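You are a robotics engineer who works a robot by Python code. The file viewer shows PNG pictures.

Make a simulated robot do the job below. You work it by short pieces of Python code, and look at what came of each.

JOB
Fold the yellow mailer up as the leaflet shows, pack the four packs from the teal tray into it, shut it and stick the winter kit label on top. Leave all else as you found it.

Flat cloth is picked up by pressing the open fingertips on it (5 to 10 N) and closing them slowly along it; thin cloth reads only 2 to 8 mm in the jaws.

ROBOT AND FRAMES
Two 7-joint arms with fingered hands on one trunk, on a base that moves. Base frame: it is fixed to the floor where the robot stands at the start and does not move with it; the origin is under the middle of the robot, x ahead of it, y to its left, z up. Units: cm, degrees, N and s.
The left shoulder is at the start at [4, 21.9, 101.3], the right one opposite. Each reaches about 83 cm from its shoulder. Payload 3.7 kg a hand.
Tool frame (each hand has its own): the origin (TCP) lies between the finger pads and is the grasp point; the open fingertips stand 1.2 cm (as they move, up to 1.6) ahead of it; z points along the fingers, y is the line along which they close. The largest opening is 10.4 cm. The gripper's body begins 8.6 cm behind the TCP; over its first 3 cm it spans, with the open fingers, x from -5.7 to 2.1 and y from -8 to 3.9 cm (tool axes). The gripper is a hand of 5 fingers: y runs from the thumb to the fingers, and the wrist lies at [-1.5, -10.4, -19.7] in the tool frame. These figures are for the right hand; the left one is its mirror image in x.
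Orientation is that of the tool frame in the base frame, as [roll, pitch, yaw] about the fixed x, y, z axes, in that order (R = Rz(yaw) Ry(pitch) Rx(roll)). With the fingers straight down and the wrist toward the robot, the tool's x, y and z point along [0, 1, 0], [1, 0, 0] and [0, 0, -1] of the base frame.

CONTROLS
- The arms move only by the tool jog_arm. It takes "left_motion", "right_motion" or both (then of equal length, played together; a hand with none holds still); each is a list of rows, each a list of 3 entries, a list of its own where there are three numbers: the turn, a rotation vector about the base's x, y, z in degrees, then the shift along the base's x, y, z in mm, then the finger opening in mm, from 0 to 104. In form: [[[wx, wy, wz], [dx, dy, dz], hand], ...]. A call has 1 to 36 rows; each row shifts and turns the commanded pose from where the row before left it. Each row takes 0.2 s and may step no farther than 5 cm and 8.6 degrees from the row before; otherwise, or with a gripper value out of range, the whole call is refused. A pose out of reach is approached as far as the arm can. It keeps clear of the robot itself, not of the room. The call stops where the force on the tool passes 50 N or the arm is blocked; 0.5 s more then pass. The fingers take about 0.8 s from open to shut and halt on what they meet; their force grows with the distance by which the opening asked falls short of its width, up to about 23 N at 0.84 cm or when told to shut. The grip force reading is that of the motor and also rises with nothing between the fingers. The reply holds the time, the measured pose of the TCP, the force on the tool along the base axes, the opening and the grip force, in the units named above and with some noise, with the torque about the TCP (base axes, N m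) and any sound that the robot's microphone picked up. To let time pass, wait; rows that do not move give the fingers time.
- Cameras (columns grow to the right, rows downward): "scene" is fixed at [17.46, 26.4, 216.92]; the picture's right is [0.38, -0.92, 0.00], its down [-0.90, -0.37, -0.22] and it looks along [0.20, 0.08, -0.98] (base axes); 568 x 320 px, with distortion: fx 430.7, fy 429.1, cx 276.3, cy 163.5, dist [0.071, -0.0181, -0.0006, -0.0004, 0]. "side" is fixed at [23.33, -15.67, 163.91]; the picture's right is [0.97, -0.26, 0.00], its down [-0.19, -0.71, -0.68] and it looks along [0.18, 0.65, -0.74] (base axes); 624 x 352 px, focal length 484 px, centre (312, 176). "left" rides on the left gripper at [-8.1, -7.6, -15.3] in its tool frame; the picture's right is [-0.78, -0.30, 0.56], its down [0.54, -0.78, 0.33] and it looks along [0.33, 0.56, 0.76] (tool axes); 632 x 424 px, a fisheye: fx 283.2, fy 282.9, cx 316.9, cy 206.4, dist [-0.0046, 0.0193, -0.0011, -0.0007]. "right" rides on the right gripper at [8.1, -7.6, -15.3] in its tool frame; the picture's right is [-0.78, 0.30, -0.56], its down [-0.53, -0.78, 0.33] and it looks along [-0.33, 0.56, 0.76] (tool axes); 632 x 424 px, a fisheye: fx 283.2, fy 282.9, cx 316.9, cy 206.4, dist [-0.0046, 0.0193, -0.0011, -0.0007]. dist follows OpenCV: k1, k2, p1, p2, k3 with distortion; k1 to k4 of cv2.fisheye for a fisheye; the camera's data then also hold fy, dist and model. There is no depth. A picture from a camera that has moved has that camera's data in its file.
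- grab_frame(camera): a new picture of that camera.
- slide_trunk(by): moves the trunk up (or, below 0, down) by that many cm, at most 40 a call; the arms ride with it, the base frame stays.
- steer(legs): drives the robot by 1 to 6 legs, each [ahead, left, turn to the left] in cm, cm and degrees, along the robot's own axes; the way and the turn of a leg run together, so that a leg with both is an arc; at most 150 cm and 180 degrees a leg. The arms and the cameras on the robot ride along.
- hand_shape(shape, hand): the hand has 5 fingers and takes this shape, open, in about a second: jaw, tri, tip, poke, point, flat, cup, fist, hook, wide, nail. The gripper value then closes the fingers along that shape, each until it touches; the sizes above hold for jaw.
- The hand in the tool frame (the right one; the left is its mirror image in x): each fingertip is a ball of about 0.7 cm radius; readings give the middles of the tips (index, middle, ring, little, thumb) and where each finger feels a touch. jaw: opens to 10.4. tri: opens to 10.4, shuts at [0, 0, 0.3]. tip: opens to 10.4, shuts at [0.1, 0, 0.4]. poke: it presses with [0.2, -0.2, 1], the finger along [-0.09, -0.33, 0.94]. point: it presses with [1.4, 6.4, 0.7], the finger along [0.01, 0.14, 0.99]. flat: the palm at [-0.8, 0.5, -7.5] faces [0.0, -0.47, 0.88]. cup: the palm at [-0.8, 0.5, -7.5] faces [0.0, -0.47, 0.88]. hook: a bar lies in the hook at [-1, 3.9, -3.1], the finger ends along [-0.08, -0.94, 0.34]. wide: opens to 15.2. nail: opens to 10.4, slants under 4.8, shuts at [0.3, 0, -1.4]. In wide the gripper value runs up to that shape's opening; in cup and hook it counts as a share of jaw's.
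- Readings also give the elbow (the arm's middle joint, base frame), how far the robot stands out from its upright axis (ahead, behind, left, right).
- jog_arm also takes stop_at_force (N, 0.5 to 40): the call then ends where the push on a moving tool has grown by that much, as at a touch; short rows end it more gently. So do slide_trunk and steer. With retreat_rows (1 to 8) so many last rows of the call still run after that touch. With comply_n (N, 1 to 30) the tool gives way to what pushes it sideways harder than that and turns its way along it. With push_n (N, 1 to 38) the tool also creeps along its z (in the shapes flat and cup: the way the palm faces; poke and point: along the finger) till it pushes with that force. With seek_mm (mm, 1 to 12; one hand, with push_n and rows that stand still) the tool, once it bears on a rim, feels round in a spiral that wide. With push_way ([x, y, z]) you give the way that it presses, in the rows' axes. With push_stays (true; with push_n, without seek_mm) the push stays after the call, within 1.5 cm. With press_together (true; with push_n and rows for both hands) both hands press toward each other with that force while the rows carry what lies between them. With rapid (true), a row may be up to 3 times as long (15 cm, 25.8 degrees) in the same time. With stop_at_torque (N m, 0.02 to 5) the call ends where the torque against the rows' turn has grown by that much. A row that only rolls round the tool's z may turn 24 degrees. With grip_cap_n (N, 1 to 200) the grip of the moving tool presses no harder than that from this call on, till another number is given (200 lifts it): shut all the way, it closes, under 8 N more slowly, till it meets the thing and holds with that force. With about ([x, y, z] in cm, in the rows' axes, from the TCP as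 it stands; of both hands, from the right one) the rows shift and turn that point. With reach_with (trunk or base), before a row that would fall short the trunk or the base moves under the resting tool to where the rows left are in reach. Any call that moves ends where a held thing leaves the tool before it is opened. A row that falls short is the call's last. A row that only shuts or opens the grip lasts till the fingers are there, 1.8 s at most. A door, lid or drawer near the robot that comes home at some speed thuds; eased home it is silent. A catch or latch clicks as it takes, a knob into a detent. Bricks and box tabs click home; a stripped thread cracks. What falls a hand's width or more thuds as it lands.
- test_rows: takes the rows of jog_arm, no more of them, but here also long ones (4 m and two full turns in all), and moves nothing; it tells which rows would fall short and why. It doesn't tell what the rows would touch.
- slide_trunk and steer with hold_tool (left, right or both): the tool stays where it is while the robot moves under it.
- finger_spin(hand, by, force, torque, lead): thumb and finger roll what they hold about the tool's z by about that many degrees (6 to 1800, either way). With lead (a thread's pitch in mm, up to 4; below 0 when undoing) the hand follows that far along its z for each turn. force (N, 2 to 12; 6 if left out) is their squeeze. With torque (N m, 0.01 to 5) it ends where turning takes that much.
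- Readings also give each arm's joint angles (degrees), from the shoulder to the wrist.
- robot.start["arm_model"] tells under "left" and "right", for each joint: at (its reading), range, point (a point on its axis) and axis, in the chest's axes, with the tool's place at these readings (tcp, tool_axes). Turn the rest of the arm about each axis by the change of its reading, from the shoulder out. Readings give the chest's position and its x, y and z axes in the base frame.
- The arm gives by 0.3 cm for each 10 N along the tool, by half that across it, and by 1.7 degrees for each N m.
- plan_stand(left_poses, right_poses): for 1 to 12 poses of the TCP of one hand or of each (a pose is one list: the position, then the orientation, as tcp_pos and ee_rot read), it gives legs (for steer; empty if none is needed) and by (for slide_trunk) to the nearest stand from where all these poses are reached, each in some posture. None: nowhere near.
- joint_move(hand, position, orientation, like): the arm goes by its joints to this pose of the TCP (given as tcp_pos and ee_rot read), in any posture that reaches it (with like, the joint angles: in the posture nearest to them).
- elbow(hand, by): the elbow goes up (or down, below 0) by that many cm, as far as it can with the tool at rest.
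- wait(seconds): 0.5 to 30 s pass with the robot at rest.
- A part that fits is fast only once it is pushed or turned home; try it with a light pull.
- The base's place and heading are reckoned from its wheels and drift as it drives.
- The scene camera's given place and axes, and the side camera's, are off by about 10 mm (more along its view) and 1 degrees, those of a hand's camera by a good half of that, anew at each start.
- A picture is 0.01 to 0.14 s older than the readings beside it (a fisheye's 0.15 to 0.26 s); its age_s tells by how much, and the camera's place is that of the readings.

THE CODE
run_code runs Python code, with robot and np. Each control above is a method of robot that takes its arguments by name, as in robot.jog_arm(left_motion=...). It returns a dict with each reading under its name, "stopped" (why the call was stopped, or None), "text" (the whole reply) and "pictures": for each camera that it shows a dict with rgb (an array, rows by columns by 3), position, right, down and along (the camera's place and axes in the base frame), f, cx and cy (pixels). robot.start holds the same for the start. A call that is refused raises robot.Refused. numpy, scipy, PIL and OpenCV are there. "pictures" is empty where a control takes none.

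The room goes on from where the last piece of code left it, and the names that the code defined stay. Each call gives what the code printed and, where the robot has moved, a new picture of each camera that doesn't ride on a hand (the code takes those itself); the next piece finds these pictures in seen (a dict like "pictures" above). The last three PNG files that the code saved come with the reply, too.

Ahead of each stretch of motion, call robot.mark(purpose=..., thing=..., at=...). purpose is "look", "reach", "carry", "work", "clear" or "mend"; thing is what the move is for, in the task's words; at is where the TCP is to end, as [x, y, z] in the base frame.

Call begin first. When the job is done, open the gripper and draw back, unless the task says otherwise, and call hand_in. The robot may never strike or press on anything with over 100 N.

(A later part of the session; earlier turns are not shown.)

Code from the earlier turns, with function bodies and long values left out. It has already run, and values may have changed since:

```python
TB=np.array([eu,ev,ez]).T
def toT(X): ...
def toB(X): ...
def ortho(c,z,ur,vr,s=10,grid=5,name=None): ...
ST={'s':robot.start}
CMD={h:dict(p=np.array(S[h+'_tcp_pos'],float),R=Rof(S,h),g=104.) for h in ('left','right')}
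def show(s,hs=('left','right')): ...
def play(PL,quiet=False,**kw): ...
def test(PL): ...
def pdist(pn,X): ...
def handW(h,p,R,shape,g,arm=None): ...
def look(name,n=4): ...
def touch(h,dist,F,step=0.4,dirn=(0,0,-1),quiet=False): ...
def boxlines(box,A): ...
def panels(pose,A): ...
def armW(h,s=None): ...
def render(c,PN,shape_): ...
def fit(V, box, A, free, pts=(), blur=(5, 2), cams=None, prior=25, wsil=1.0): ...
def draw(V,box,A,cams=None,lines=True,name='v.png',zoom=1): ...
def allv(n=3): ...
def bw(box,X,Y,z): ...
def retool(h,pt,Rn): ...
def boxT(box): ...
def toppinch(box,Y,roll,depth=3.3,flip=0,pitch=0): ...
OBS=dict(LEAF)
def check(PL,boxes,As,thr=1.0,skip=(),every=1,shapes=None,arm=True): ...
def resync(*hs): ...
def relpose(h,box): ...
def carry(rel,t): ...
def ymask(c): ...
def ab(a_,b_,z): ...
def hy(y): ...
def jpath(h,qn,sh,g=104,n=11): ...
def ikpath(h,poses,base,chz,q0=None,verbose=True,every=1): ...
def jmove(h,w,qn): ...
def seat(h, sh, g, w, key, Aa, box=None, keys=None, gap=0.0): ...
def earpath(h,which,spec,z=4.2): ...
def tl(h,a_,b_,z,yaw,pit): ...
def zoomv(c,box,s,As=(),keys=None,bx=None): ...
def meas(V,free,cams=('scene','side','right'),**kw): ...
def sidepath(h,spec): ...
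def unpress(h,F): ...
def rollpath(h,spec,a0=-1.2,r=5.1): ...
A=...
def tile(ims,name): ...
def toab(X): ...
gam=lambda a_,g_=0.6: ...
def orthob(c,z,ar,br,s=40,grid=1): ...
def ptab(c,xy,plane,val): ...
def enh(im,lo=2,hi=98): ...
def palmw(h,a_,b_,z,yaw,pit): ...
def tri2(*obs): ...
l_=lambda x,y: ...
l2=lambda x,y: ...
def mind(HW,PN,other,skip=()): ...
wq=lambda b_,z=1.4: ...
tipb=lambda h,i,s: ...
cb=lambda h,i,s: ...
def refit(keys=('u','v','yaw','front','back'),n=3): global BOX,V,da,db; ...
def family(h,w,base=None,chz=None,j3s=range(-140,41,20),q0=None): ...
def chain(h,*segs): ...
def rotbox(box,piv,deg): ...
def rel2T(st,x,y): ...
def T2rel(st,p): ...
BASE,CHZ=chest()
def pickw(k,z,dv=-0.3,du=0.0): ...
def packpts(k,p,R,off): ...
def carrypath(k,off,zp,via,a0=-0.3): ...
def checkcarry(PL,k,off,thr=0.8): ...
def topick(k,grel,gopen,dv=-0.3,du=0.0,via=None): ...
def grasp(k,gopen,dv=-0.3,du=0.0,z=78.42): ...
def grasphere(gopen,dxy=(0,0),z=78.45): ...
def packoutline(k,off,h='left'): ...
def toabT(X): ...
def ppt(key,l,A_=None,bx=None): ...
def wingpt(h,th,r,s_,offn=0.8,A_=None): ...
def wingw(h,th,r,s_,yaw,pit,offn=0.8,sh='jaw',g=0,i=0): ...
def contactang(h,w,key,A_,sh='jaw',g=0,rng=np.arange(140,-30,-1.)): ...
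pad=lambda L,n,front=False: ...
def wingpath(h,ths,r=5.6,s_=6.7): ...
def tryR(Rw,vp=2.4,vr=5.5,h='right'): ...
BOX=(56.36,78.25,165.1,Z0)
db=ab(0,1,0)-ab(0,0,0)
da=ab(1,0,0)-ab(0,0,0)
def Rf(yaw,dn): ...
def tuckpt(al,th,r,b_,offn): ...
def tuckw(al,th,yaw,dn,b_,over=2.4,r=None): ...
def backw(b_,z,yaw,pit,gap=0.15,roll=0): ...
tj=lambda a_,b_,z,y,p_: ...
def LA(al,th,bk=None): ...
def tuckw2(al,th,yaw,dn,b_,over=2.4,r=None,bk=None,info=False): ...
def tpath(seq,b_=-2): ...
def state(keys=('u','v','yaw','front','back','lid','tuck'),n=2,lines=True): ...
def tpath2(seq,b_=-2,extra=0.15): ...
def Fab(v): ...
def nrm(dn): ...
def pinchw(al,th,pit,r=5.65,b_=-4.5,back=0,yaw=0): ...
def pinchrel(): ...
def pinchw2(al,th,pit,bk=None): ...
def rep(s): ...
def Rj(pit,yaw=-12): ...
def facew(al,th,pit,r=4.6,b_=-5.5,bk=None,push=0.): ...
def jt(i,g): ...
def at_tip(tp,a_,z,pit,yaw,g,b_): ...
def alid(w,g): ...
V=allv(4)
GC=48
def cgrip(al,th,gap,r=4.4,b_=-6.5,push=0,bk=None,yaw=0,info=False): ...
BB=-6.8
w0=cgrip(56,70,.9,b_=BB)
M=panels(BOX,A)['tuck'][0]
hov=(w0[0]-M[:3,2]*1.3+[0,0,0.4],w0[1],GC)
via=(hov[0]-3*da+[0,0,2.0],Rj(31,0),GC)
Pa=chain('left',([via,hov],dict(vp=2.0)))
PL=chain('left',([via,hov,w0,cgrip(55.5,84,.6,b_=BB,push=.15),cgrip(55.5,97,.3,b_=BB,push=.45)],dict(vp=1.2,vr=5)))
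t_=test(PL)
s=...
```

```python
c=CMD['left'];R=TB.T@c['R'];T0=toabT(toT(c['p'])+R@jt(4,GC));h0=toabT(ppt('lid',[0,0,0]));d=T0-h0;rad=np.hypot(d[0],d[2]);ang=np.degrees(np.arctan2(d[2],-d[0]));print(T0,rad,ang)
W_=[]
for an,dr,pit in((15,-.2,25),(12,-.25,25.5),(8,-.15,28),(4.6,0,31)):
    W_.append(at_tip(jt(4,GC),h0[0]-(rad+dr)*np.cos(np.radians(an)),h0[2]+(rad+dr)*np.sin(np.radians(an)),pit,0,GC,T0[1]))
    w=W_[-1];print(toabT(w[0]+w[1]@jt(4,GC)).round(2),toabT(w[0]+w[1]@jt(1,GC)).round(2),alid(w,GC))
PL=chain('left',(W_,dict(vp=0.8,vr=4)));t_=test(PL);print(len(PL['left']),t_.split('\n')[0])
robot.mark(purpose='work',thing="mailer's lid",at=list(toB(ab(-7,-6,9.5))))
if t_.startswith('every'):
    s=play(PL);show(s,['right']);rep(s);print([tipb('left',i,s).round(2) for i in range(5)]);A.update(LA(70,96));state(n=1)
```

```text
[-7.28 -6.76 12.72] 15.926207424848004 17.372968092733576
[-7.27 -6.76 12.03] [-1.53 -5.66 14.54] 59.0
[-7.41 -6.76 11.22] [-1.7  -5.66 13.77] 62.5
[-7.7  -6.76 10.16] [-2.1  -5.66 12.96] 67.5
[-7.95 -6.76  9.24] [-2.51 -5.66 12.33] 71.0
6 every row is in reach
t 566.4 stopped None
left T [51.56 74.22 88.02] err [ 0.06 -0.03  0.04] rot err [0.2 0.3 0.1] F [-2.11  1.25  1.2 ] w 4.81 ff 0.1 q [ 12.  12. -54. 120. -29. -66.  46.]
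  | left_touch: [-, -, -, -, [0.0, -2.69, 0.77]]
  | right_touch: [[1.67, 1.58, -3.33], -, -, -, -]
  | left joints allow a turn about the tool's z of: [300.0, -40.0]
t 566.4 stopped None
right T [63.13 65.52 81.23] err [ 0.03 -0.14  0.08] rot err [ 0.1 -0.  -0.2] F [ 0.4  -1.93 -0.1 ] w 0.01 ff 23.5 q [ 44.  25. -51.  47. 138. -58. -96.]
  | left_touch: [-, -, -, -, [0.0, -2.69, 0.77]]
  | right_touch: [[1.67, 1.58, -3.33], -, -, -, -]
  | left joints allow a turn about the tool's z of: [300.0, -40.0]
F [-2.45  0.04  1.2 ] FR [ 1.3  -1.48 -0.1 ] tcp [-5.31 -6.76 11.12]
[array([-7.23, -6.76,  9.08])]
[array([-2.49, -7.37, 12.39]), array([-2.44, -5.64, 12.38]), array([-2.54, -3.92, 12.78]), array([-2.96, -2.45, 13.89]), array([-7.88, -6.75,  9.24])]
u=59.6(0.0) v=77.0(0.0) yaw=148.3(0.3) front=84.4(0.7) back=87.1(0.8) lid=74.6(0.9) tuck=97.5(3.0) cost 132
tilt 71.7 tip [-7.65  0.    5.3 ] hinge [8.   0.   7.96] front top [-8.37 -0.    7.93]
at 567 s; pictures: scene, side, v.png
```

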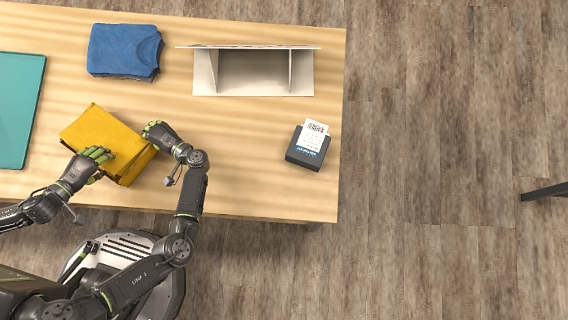

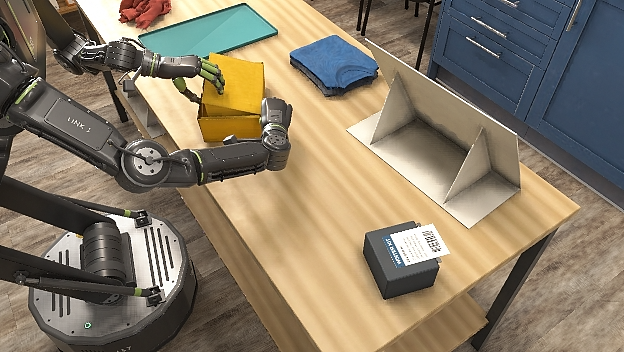

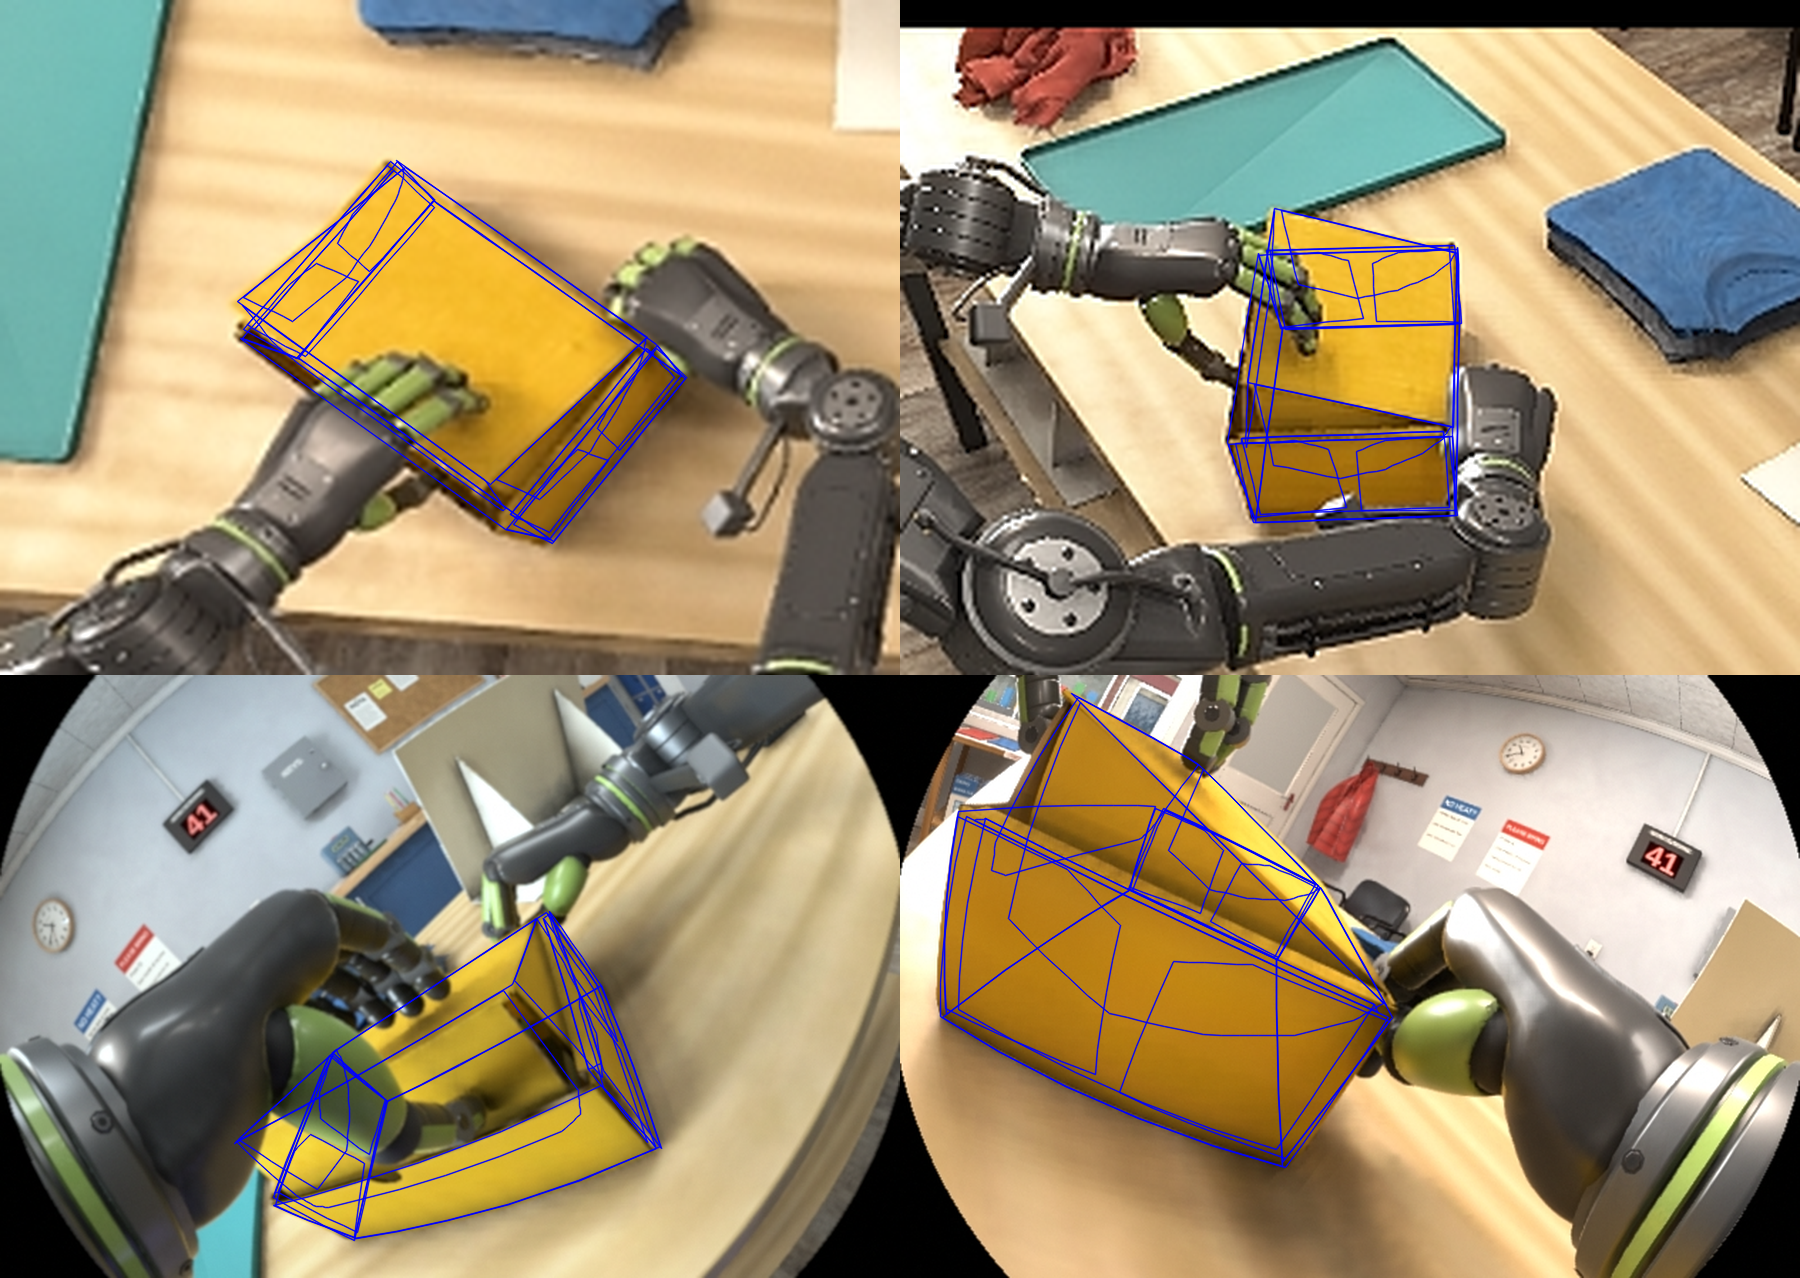

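```python
q=toabT(toT(CMD['left']['p'])+TB.T@CMD['left']['R']@jt(1,GC));print(q)
W_=[at_tip(jt(1,GC),a_,z,pit,0,GC,b_) for a_,z,pit,b_ in((-3.1,11.9,24,q[1]),(-3.8,11.0,15,q[1]+.1),(-4.2,10.0,9,q[1]+.2),(-4.3,9.35,6,q[1]+.2))]
for w in W_: print(toabT(w[0]+w[1]@jt(4,GC)).round(2),mind(handW('left',w[0],w[1],'jaw',GC),{'front':panels(BOX,A)['front']},armW('right')))
PL=chain('left',(W_,dict(vp=0.9,vr=5)));t_=test(PL);print(len(PL['left']),t_.split('\n')[0])
if t_.startswith('every'):
    s=play(PL);rep(s)
    s=touch('left',1.5,7,step=0.25);show(s,['right']);rep(s);print([tipb('left',i,s).round(2) for i in range(5)]);A.update(LA(90,86));state(('u','v','yaw','front','back','lid'),n=2)
```

```text
[-2.61 -5.43 12.33]
[-8.88 -6.53  9.5 ] [(0.8, 'front~thumb3'), (10.8, 'index3~O.index1')]
[-9.88 -6.43  9.53] [(1.4, 'front~thumb3'), (11.2, 'index2~O.index1')]
[-10.4   -6.33   9.18] [(1.6, 'front~thumb3'), (11.2, 'index2~O.index1')]
[-10.54  -6.33   8.85] [(1.5, 'front~thumb3'), (11.0, 'middle2~O.index1')]
7 every row is in reach
t 569.0 stopped None
left T [50.1  75.67 86.35] err [0.14 0.12 0.02] rot err [ 0.1 -0.2 -0. ] F [-0.29 -1.17  0.  ] w 4.77 ff 0.0 q [ 24.   9. -51. 118.  -2. -90.  38.]
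  | left_touch: [-, [0.84, 2.81, 1.12], -, -, -]
  | left joints allow a turn about the tool's z of: [240.0, -40.0]
F [ 0.36 -1.15  0.  ] FR [-0.15 -0.24 -0.5 ] tcp [-7.37 -6.16  9.45]
[array([-4.45, -5.31,  8.64])]
t 571.1 stopped stopped in row 6 (left hand): the force on the tool changed by as much as was asked; the commanded pose now lies on the row's line, as far along as the tool got
left T [50.08 75.52 85.59] err [ 0.12 -0.03  0.76] rot err [-0.2 -0.9  0.1] F [-0.25  0.19  1.7 ] w 4.79 ff 0.1 q [ 22.  10. -52. 117.  -3. -88.  38.]
  | left_touch: [-, [0.79, 2.96, 1.16], -, -, -]
  | left joints allow a turn about the tool's z of: [240.0, -40.0]
  | stopped in row 6 (left hand): the force on the tool changed by as much as was asked; the commanded pose now lies on the row's line, as far along as the tool got
t 571.1 stopped stopped in row 6 (left hand): the force on the tool changed by as much as was asked; the commanded pose now lies on the row's line, as far along as the tool got
right T [63.06 65.57 81.23] err [-0.04 -0.1   0.08] rot err [ 0.1 -0.  -0.1] F [ 0.01  0.63 -1.2 ] w 0.01 ff 22.7 q [ 44.  26. -51.  48. 138. -58. -96.]
  | left_touch: [-, [0.79, 2.96, 1.16], -, -, -]
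  | left joints allow a turn about the tool's z of: [240.0, -40.0]
  | stopped in row 6 (left hand): the force on the tool changed by as much as was asked; the commanded pose now lies on the row's line, as far along as the tool got
F [-0.31  0.03  1.7 ] FR [-0.33  0.54 -1.2 ] tcp [-7.31 -6.3   8.69]
[array([-4.23, -5.5 ,  7.89])]
[array([-4.21, -6.9 ,  8.71]), array([-4.17, -5.18,  8.63]), array([-4.11, -3.45,  9.09]), array([-4.04, -1.98, 10.26]), array([-10.42,  -6.29,   8.  ])]
u=59.4(0.1) v=77.0(0.0) yaw=147.3(0.3) front=84.4(0.8) back=86.5(1.0) lid=91.3(1.4) cost 110
tilt 87.8 tip [-7.71 -0.    1.07] hinge [ 8.08 -0.    7.96] front top [-8.37  0.    7.93]
at 571 s; pictures: scene, side, v.png
```

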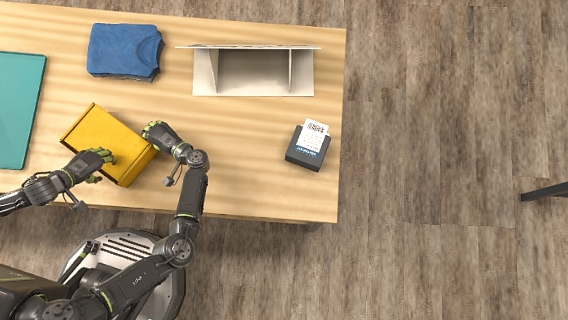

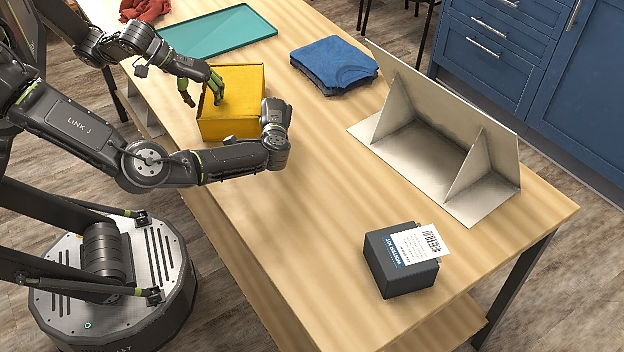

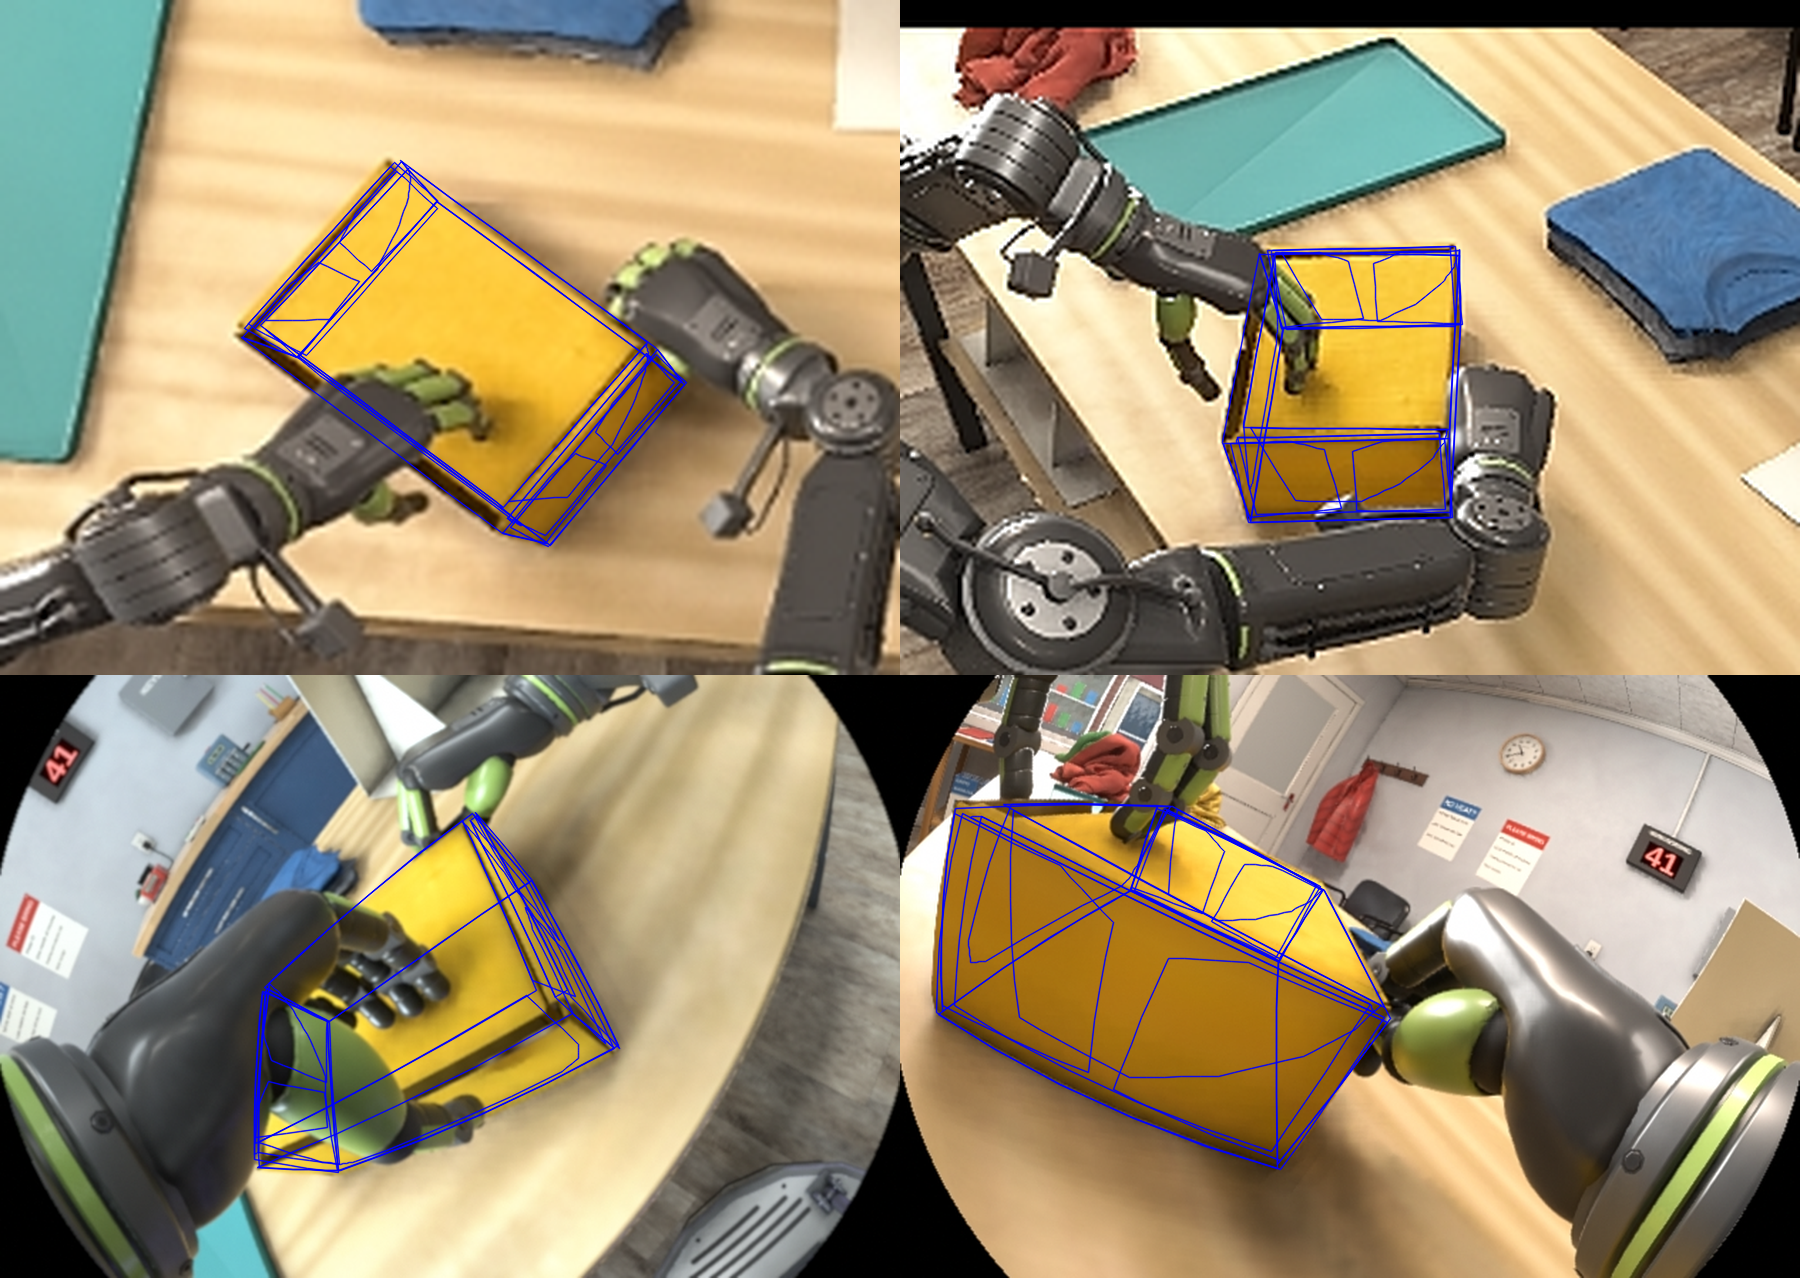

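```python
q=tipb('left',1,ST['s'])
W_=[at_tip(jt(1,GC),q[0]+0.5,q[2]+0.3,14,0,GC,q[1]-0.3),at_tip(jt(1,GC),q[0]+1.0,q[2]+0.3,16,0,GC,q[1]-0.5)]
print([toabT(w[0]+w[1]@jt(4,GC)).round(2) for w in W_])
PL=chain('left',(W_,dict(vp=0.8,vr=5)))
robot.mark(purpose='work',thing="mailer's front wall",at=list(PL['left'][-1][0]+toB(da)*1.2))
s=play(PL);rep(s)
s=touch('left',2.0,6,step=0.33,dirn=da);show(s,['right']);rep(s);print([tipb('left',i,s).round(2) for i in range(5)]);state(('u','v','yaw','front','back','lid'),n=2,lines=False)
```

```text
[array([-9.55, -6.55,  7.56]), array([-9.  , -6.75,  7.35])]
t 572.5 stopped None
left T [50.81 74.71 85.32] err [ 0.1   0.11 -0.05] rot err [ 0.  -0.2  0.1] F [-0.63  0.32  0.6 ] w 4.9 ff 0.0 q [ 19.  12. -54. 118. -11. -77.  41.]
  | left_touch: [-, -, -, -, [0.0, -2.53, 0.34]]
  | left joints allow a turn about the tool's z of: [260.0, -40.0]
F [-0.7  -0.07  0.6 ] FR [ 1.29  1.04 -0.3 ] tcp [-6.02 -6.61  8.42]
[array([-8.35, -6.61,  7.39])]
t 574.5 stopped stopped in row 7 (left hand): the force on the tool changed by as much as was asked; the commanded pose now lies on the row's line, as far along as the tool got
left T [51.81 73.92 85.16] err [-0.85  0.57 -0.21] rot err [ 0.   0.2 -0.2] F [-4.62  3.8  -1.1 ] w 4.86 ff 0.1 q [ 21.  11. -53. 115.  -9. -76.  40.]
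  | left_touch: [-, -, -, -, [0.09, -2.8, 0.51]]
  | right_touch: [[0.95, -0.01, -0.23], -, -, -, -]
  | left joints allow a turn about the tool's z of: [250.0, -40.0]
  | stopped in row 7 (left hand): the force on the tool changed by as much as was asked; the commanded pose now lies on the row's line, as far along as the tool got
t 574.5 stopped stopped in row 7 (left hand): the force on the tool changed by as much as was asked; the commanded pose now lies on the row's line, as far along as the tool got
right T [63.16 65.18 81.15] err [ 0.06 -0.49  0.  ] rot err [ 0.1 -0.  -0.3] F [ 3.7  -3.38 -0.6 ] w 0.01 ff 22.9 q [ 44.  26. -51.  47. 138. -58. -96.]
  | left_touch: [-, -, -, -, [0.09, -2.8, 0.51]]
  | right_touch: [[0.95, -0.01, -0.23], -, -, -, -]
  | left joints allow a turn about the tool's z of: [250.0, -40.0]
  | stopped in row 7 (left hand): the force on the tool changed by as much as was asked; the commanded pose now lies on the row's line, as far along as the tool got
F [-5.94  0.7  -1.1 ] FR [ 4.94 -0.85 -0.6 ] tcp [-4.75 -6.73  8.26]
[array([-7.31, -6.63,  7.01])]
[array([-1.71, -7.35,  8.76]), array([-1.64, -5.63,  8.68]), array([-1.64, -3.9 ,  9.15]), array([-1.75, -2.43, 10.32]), array([-7.87, -6.57,  7.02])]
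u=60.1(0.0) v=76.7(0.0) yaw=146.5(0.3) front=87.7(1.2) back=86.4(1.1) lid=91.3(1.3) cost 119
tilt 87.7 tip [-7.72 -0.    1.1 ] hinge [ 8.09 -0.    7.95] front top [-7.92 -0.    7.96]
at 575 s; pictures: scene, side, v.png
```

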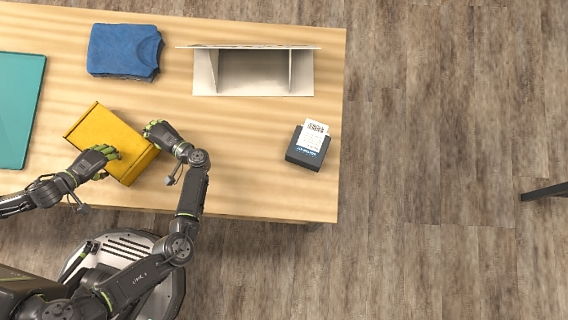

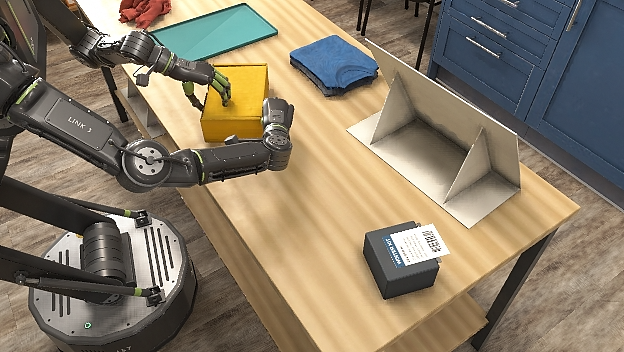

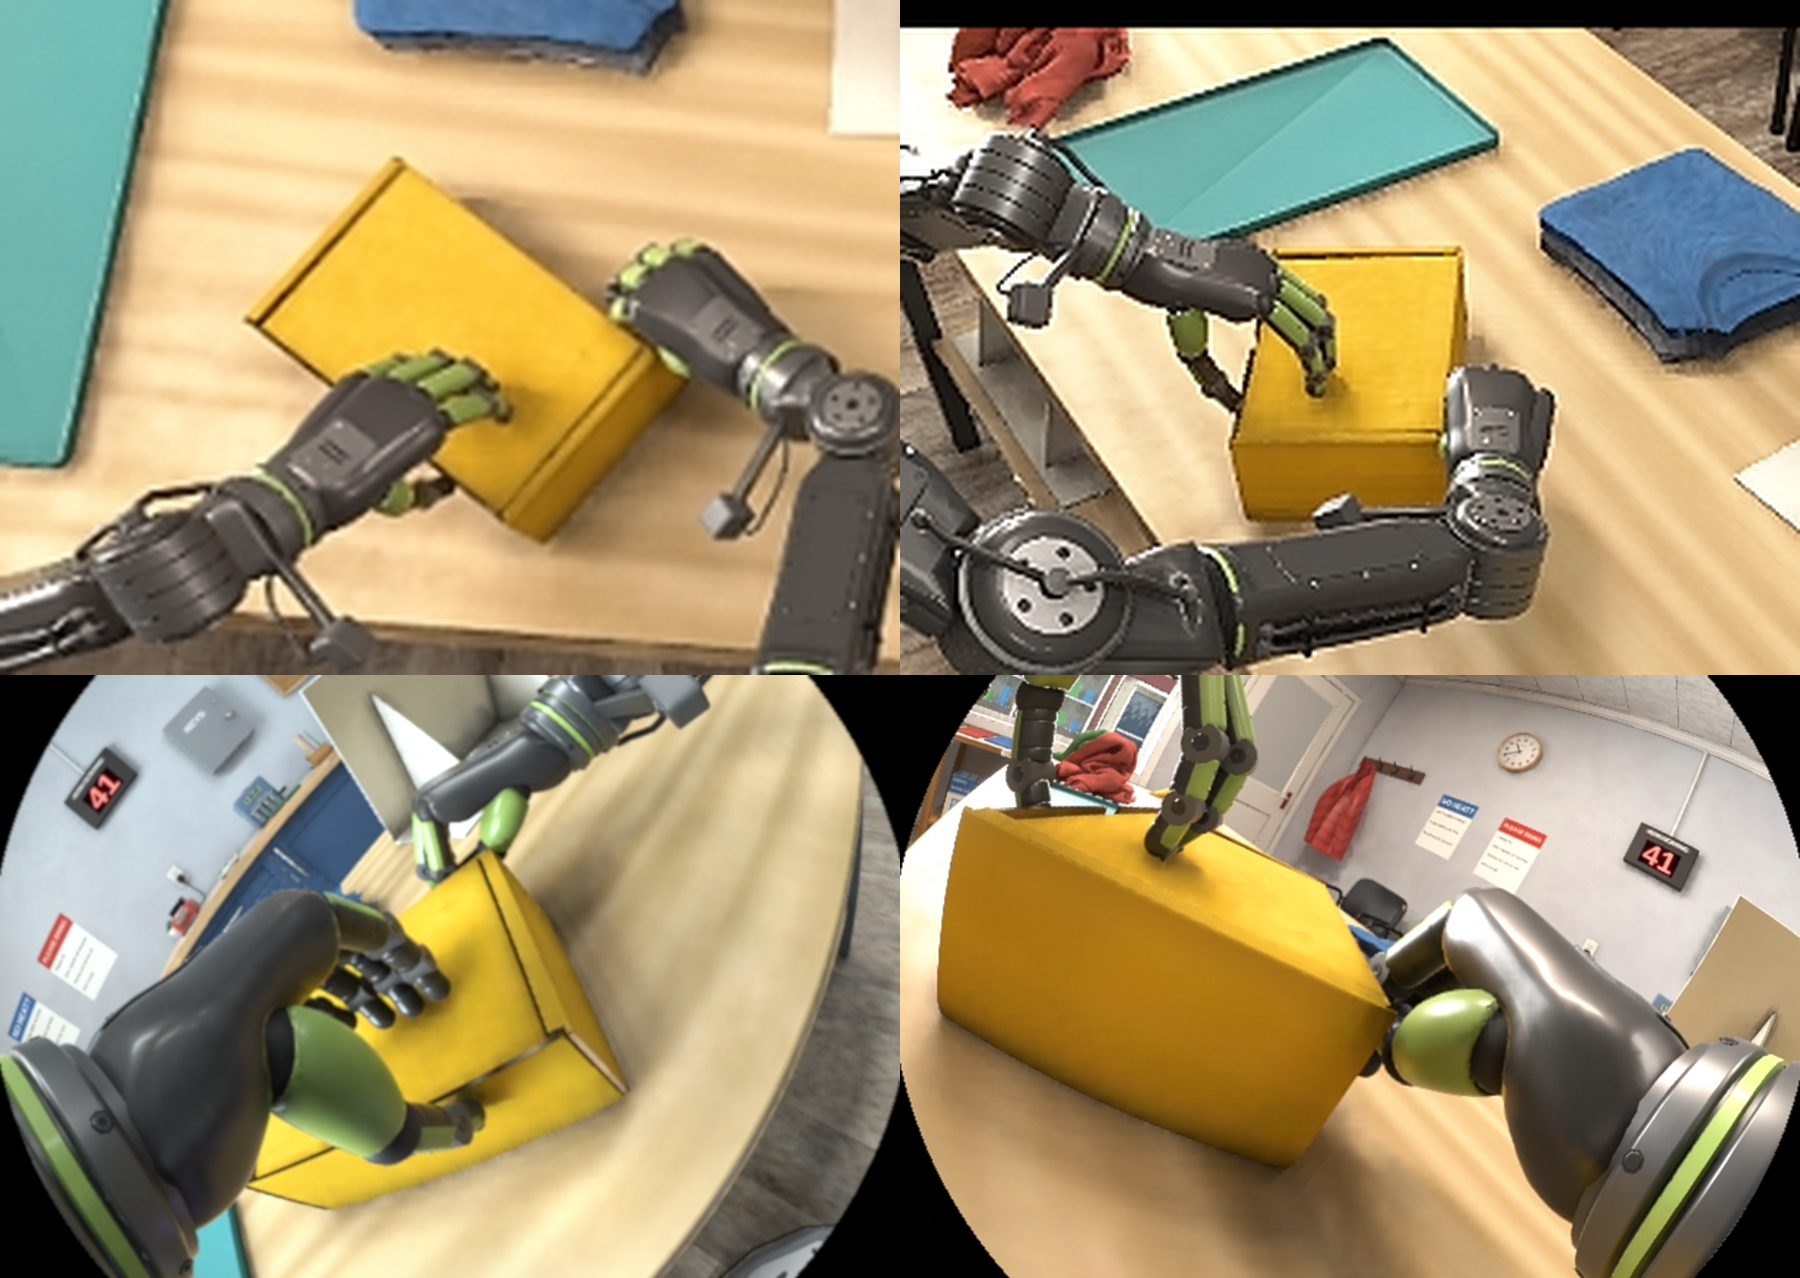

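```python
c=CMD['left'];q=toab(c['p']);print(q)
W_=[(ab(q[0]-1.3,q[1],q[2]+0.5),Rj(16,0),GC),(ab(q[0]-2.8,q[1]+1,q[2]+4),Rj(16,0),GC),(ab(q[0]-3,q[1]+6,q[2]+9),Rj(16,0),GC)]
PL=chain('left',(W_,dict(vp=2.2)));t_=test(PL);print(len(PL['left']),t_.split('\n')[0])
robot.mark(purpose='clear',thing="mailer",at=list(PL['left'][-1][0]))
s=play(PL);resync('left');show(s,['right']);state(('u','v','yaw','front','back','lid'),n=3,lines=False)
```

```text
[-5.37 -6.85  8.26]
7 every row is in reach
t 576.8 stopped None
left T [52.89 80.5  94.4 ] err [ 0.26 -0.08  0.24] rot err [ 0.  -0.3  0.3] F [-0.28  0.41 -0.6 ] w 4.87 ff 0.0 q [ 26.  18. -43. 132.   4. -90.  34.]
  | left joints allow a turn about the tool's z of: [250.0, -50.0]
t 576.8 stopped None
right T [63.1  65.54 81.32] err [ 0.   -0.13  0.17] rot err [ 0.1 -0.  -0. ] F [ 0.16  0.47 -0.2 ] w 0.01 ff 22.5 q [ 44.  26. -51.  47. 138. -58. -96.]
  | left joints allow a turn about the tool's z of: [250.0, -50.0]
u=59.8(0.0) v=76.8(0.0) yaw=146.2(0.3) front=89.3(0.8) back=89.5(0.7) lid=89.6(1.2) cost 143
tilt 89.1 tip [-7.97  0.    0.72] hinge [7.67 0.   7.97] front top [-7.69  0.    7.97]
at 577 s; pictures: scene, side, v.png
```

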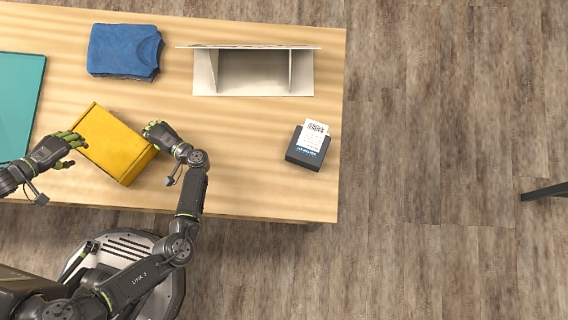

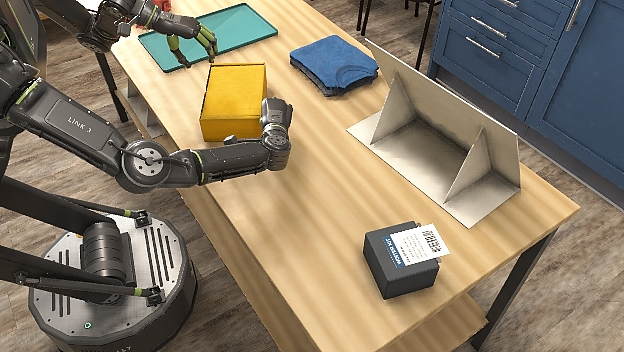

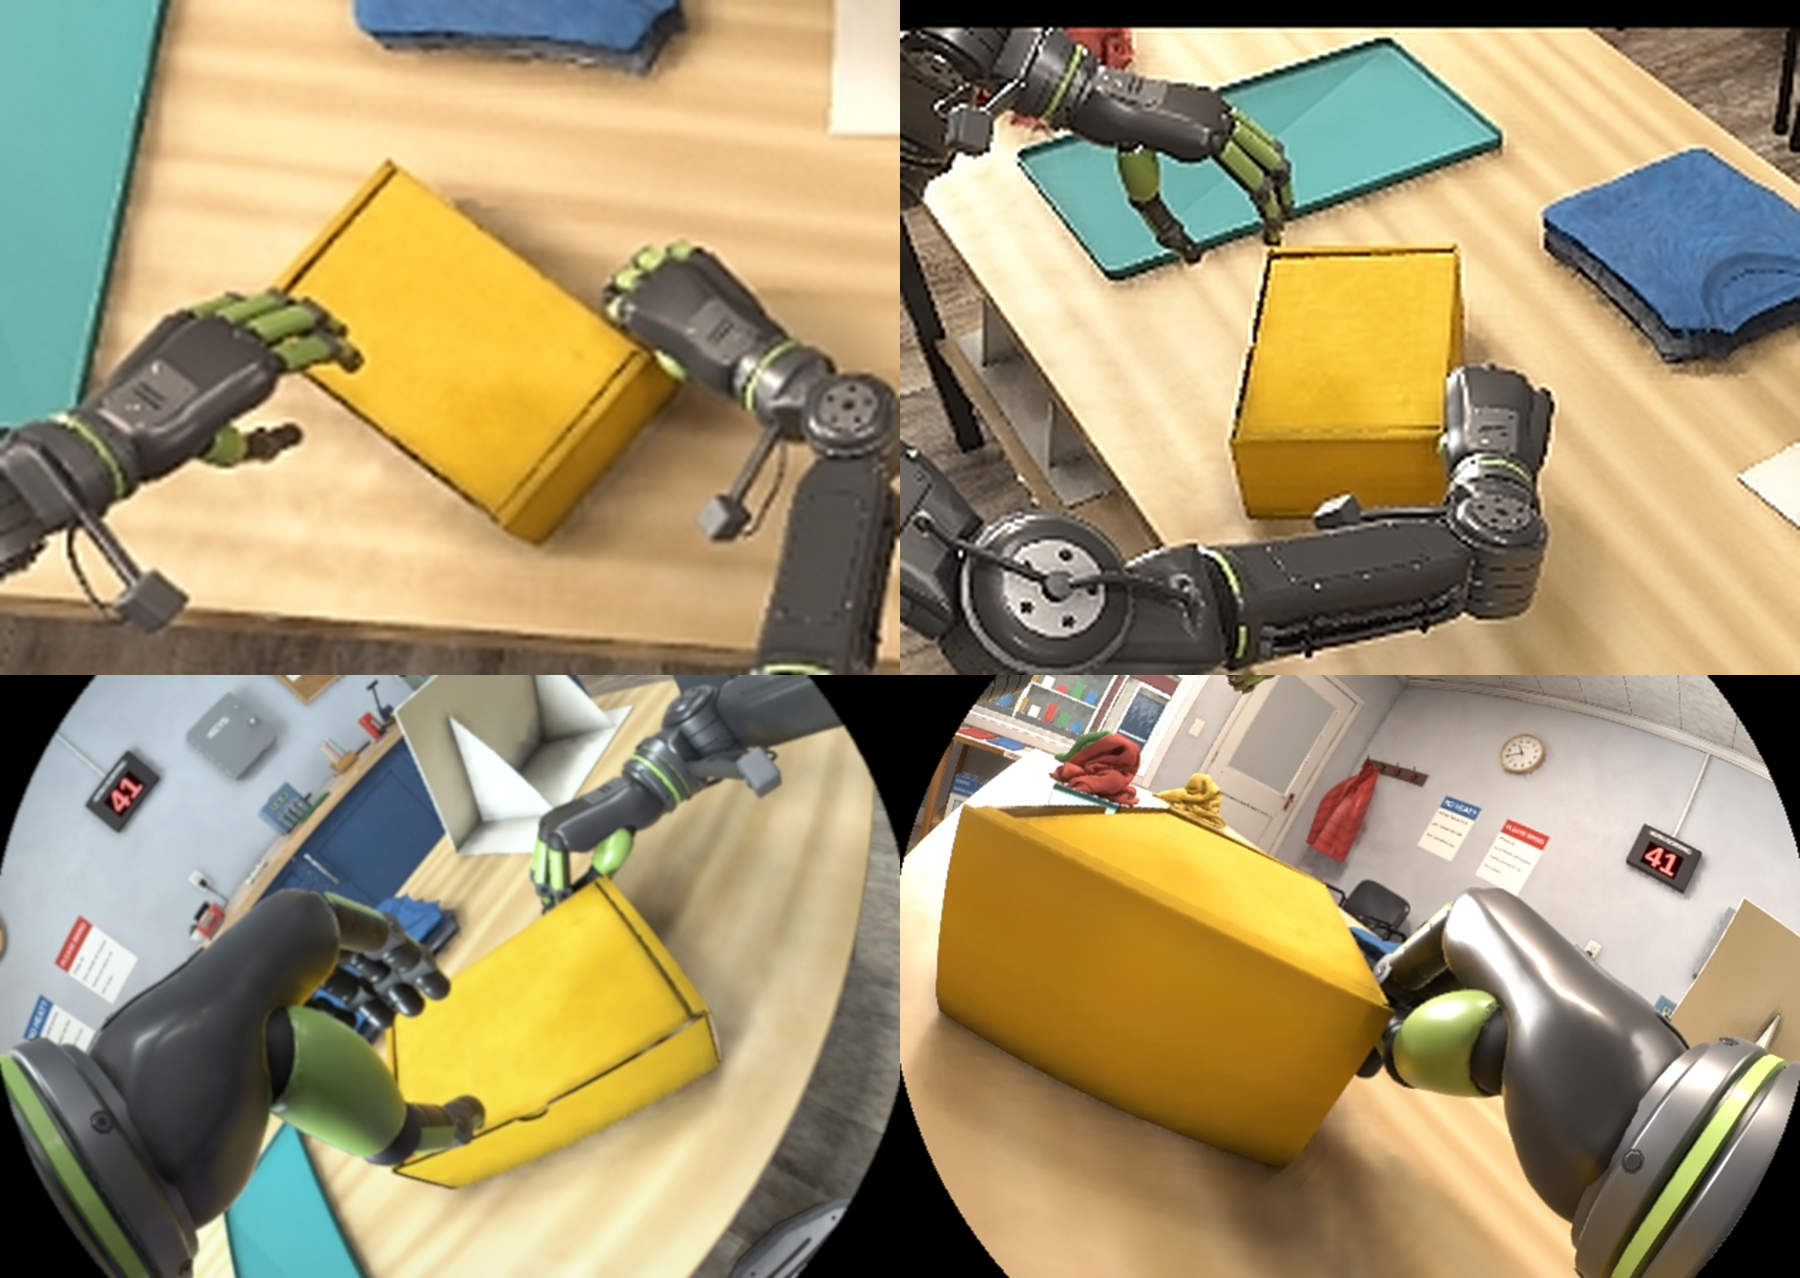

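View /workdir/runs/start0/leaf.png

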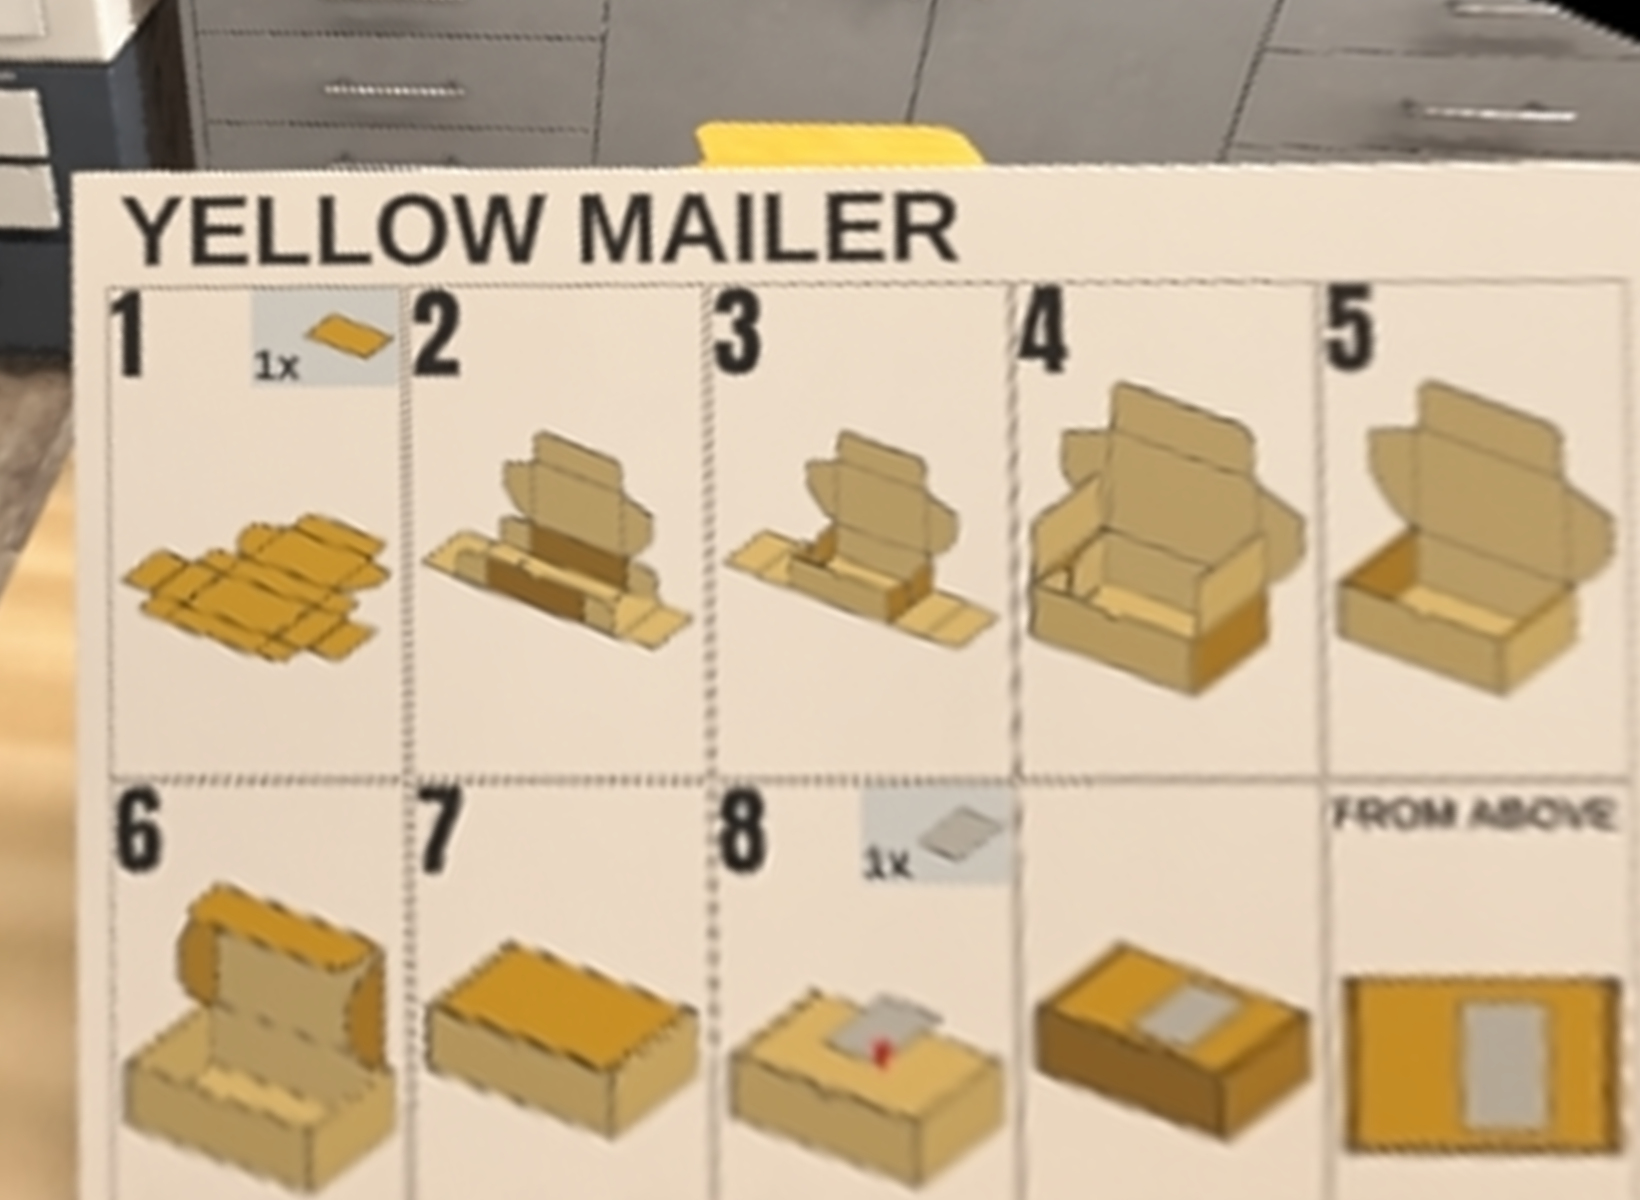

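```python
sc=look('scene',8);sd=look('side',8)
tile([zoomv(sc,(275,108,345,182),11),zoomv(sd,(352,210,462,310),8.2)],'c.png')
tile([ortho(sc,84.3,(54,78),(0,24),30,2),ortho(sd,84.3,(54,78),(0,24),30,2)],'b.png')
print({k:(v[0][:3,3],v[1]) for k,v in OBS.items() if 'print' in k});print(list(OBS))
```

```text
{'printer': (array([57. , 13.2, 84. ]), array([[ 0. , -6.2],
       [13. , -6.2],
       [13. ,  6.2],
       [ 0. ,  6.2]]))}
['leaf', 'standbase', 'printer', 'label', 'sweater', 'tray']
at 577 s; pictures: c.png, b.png
```

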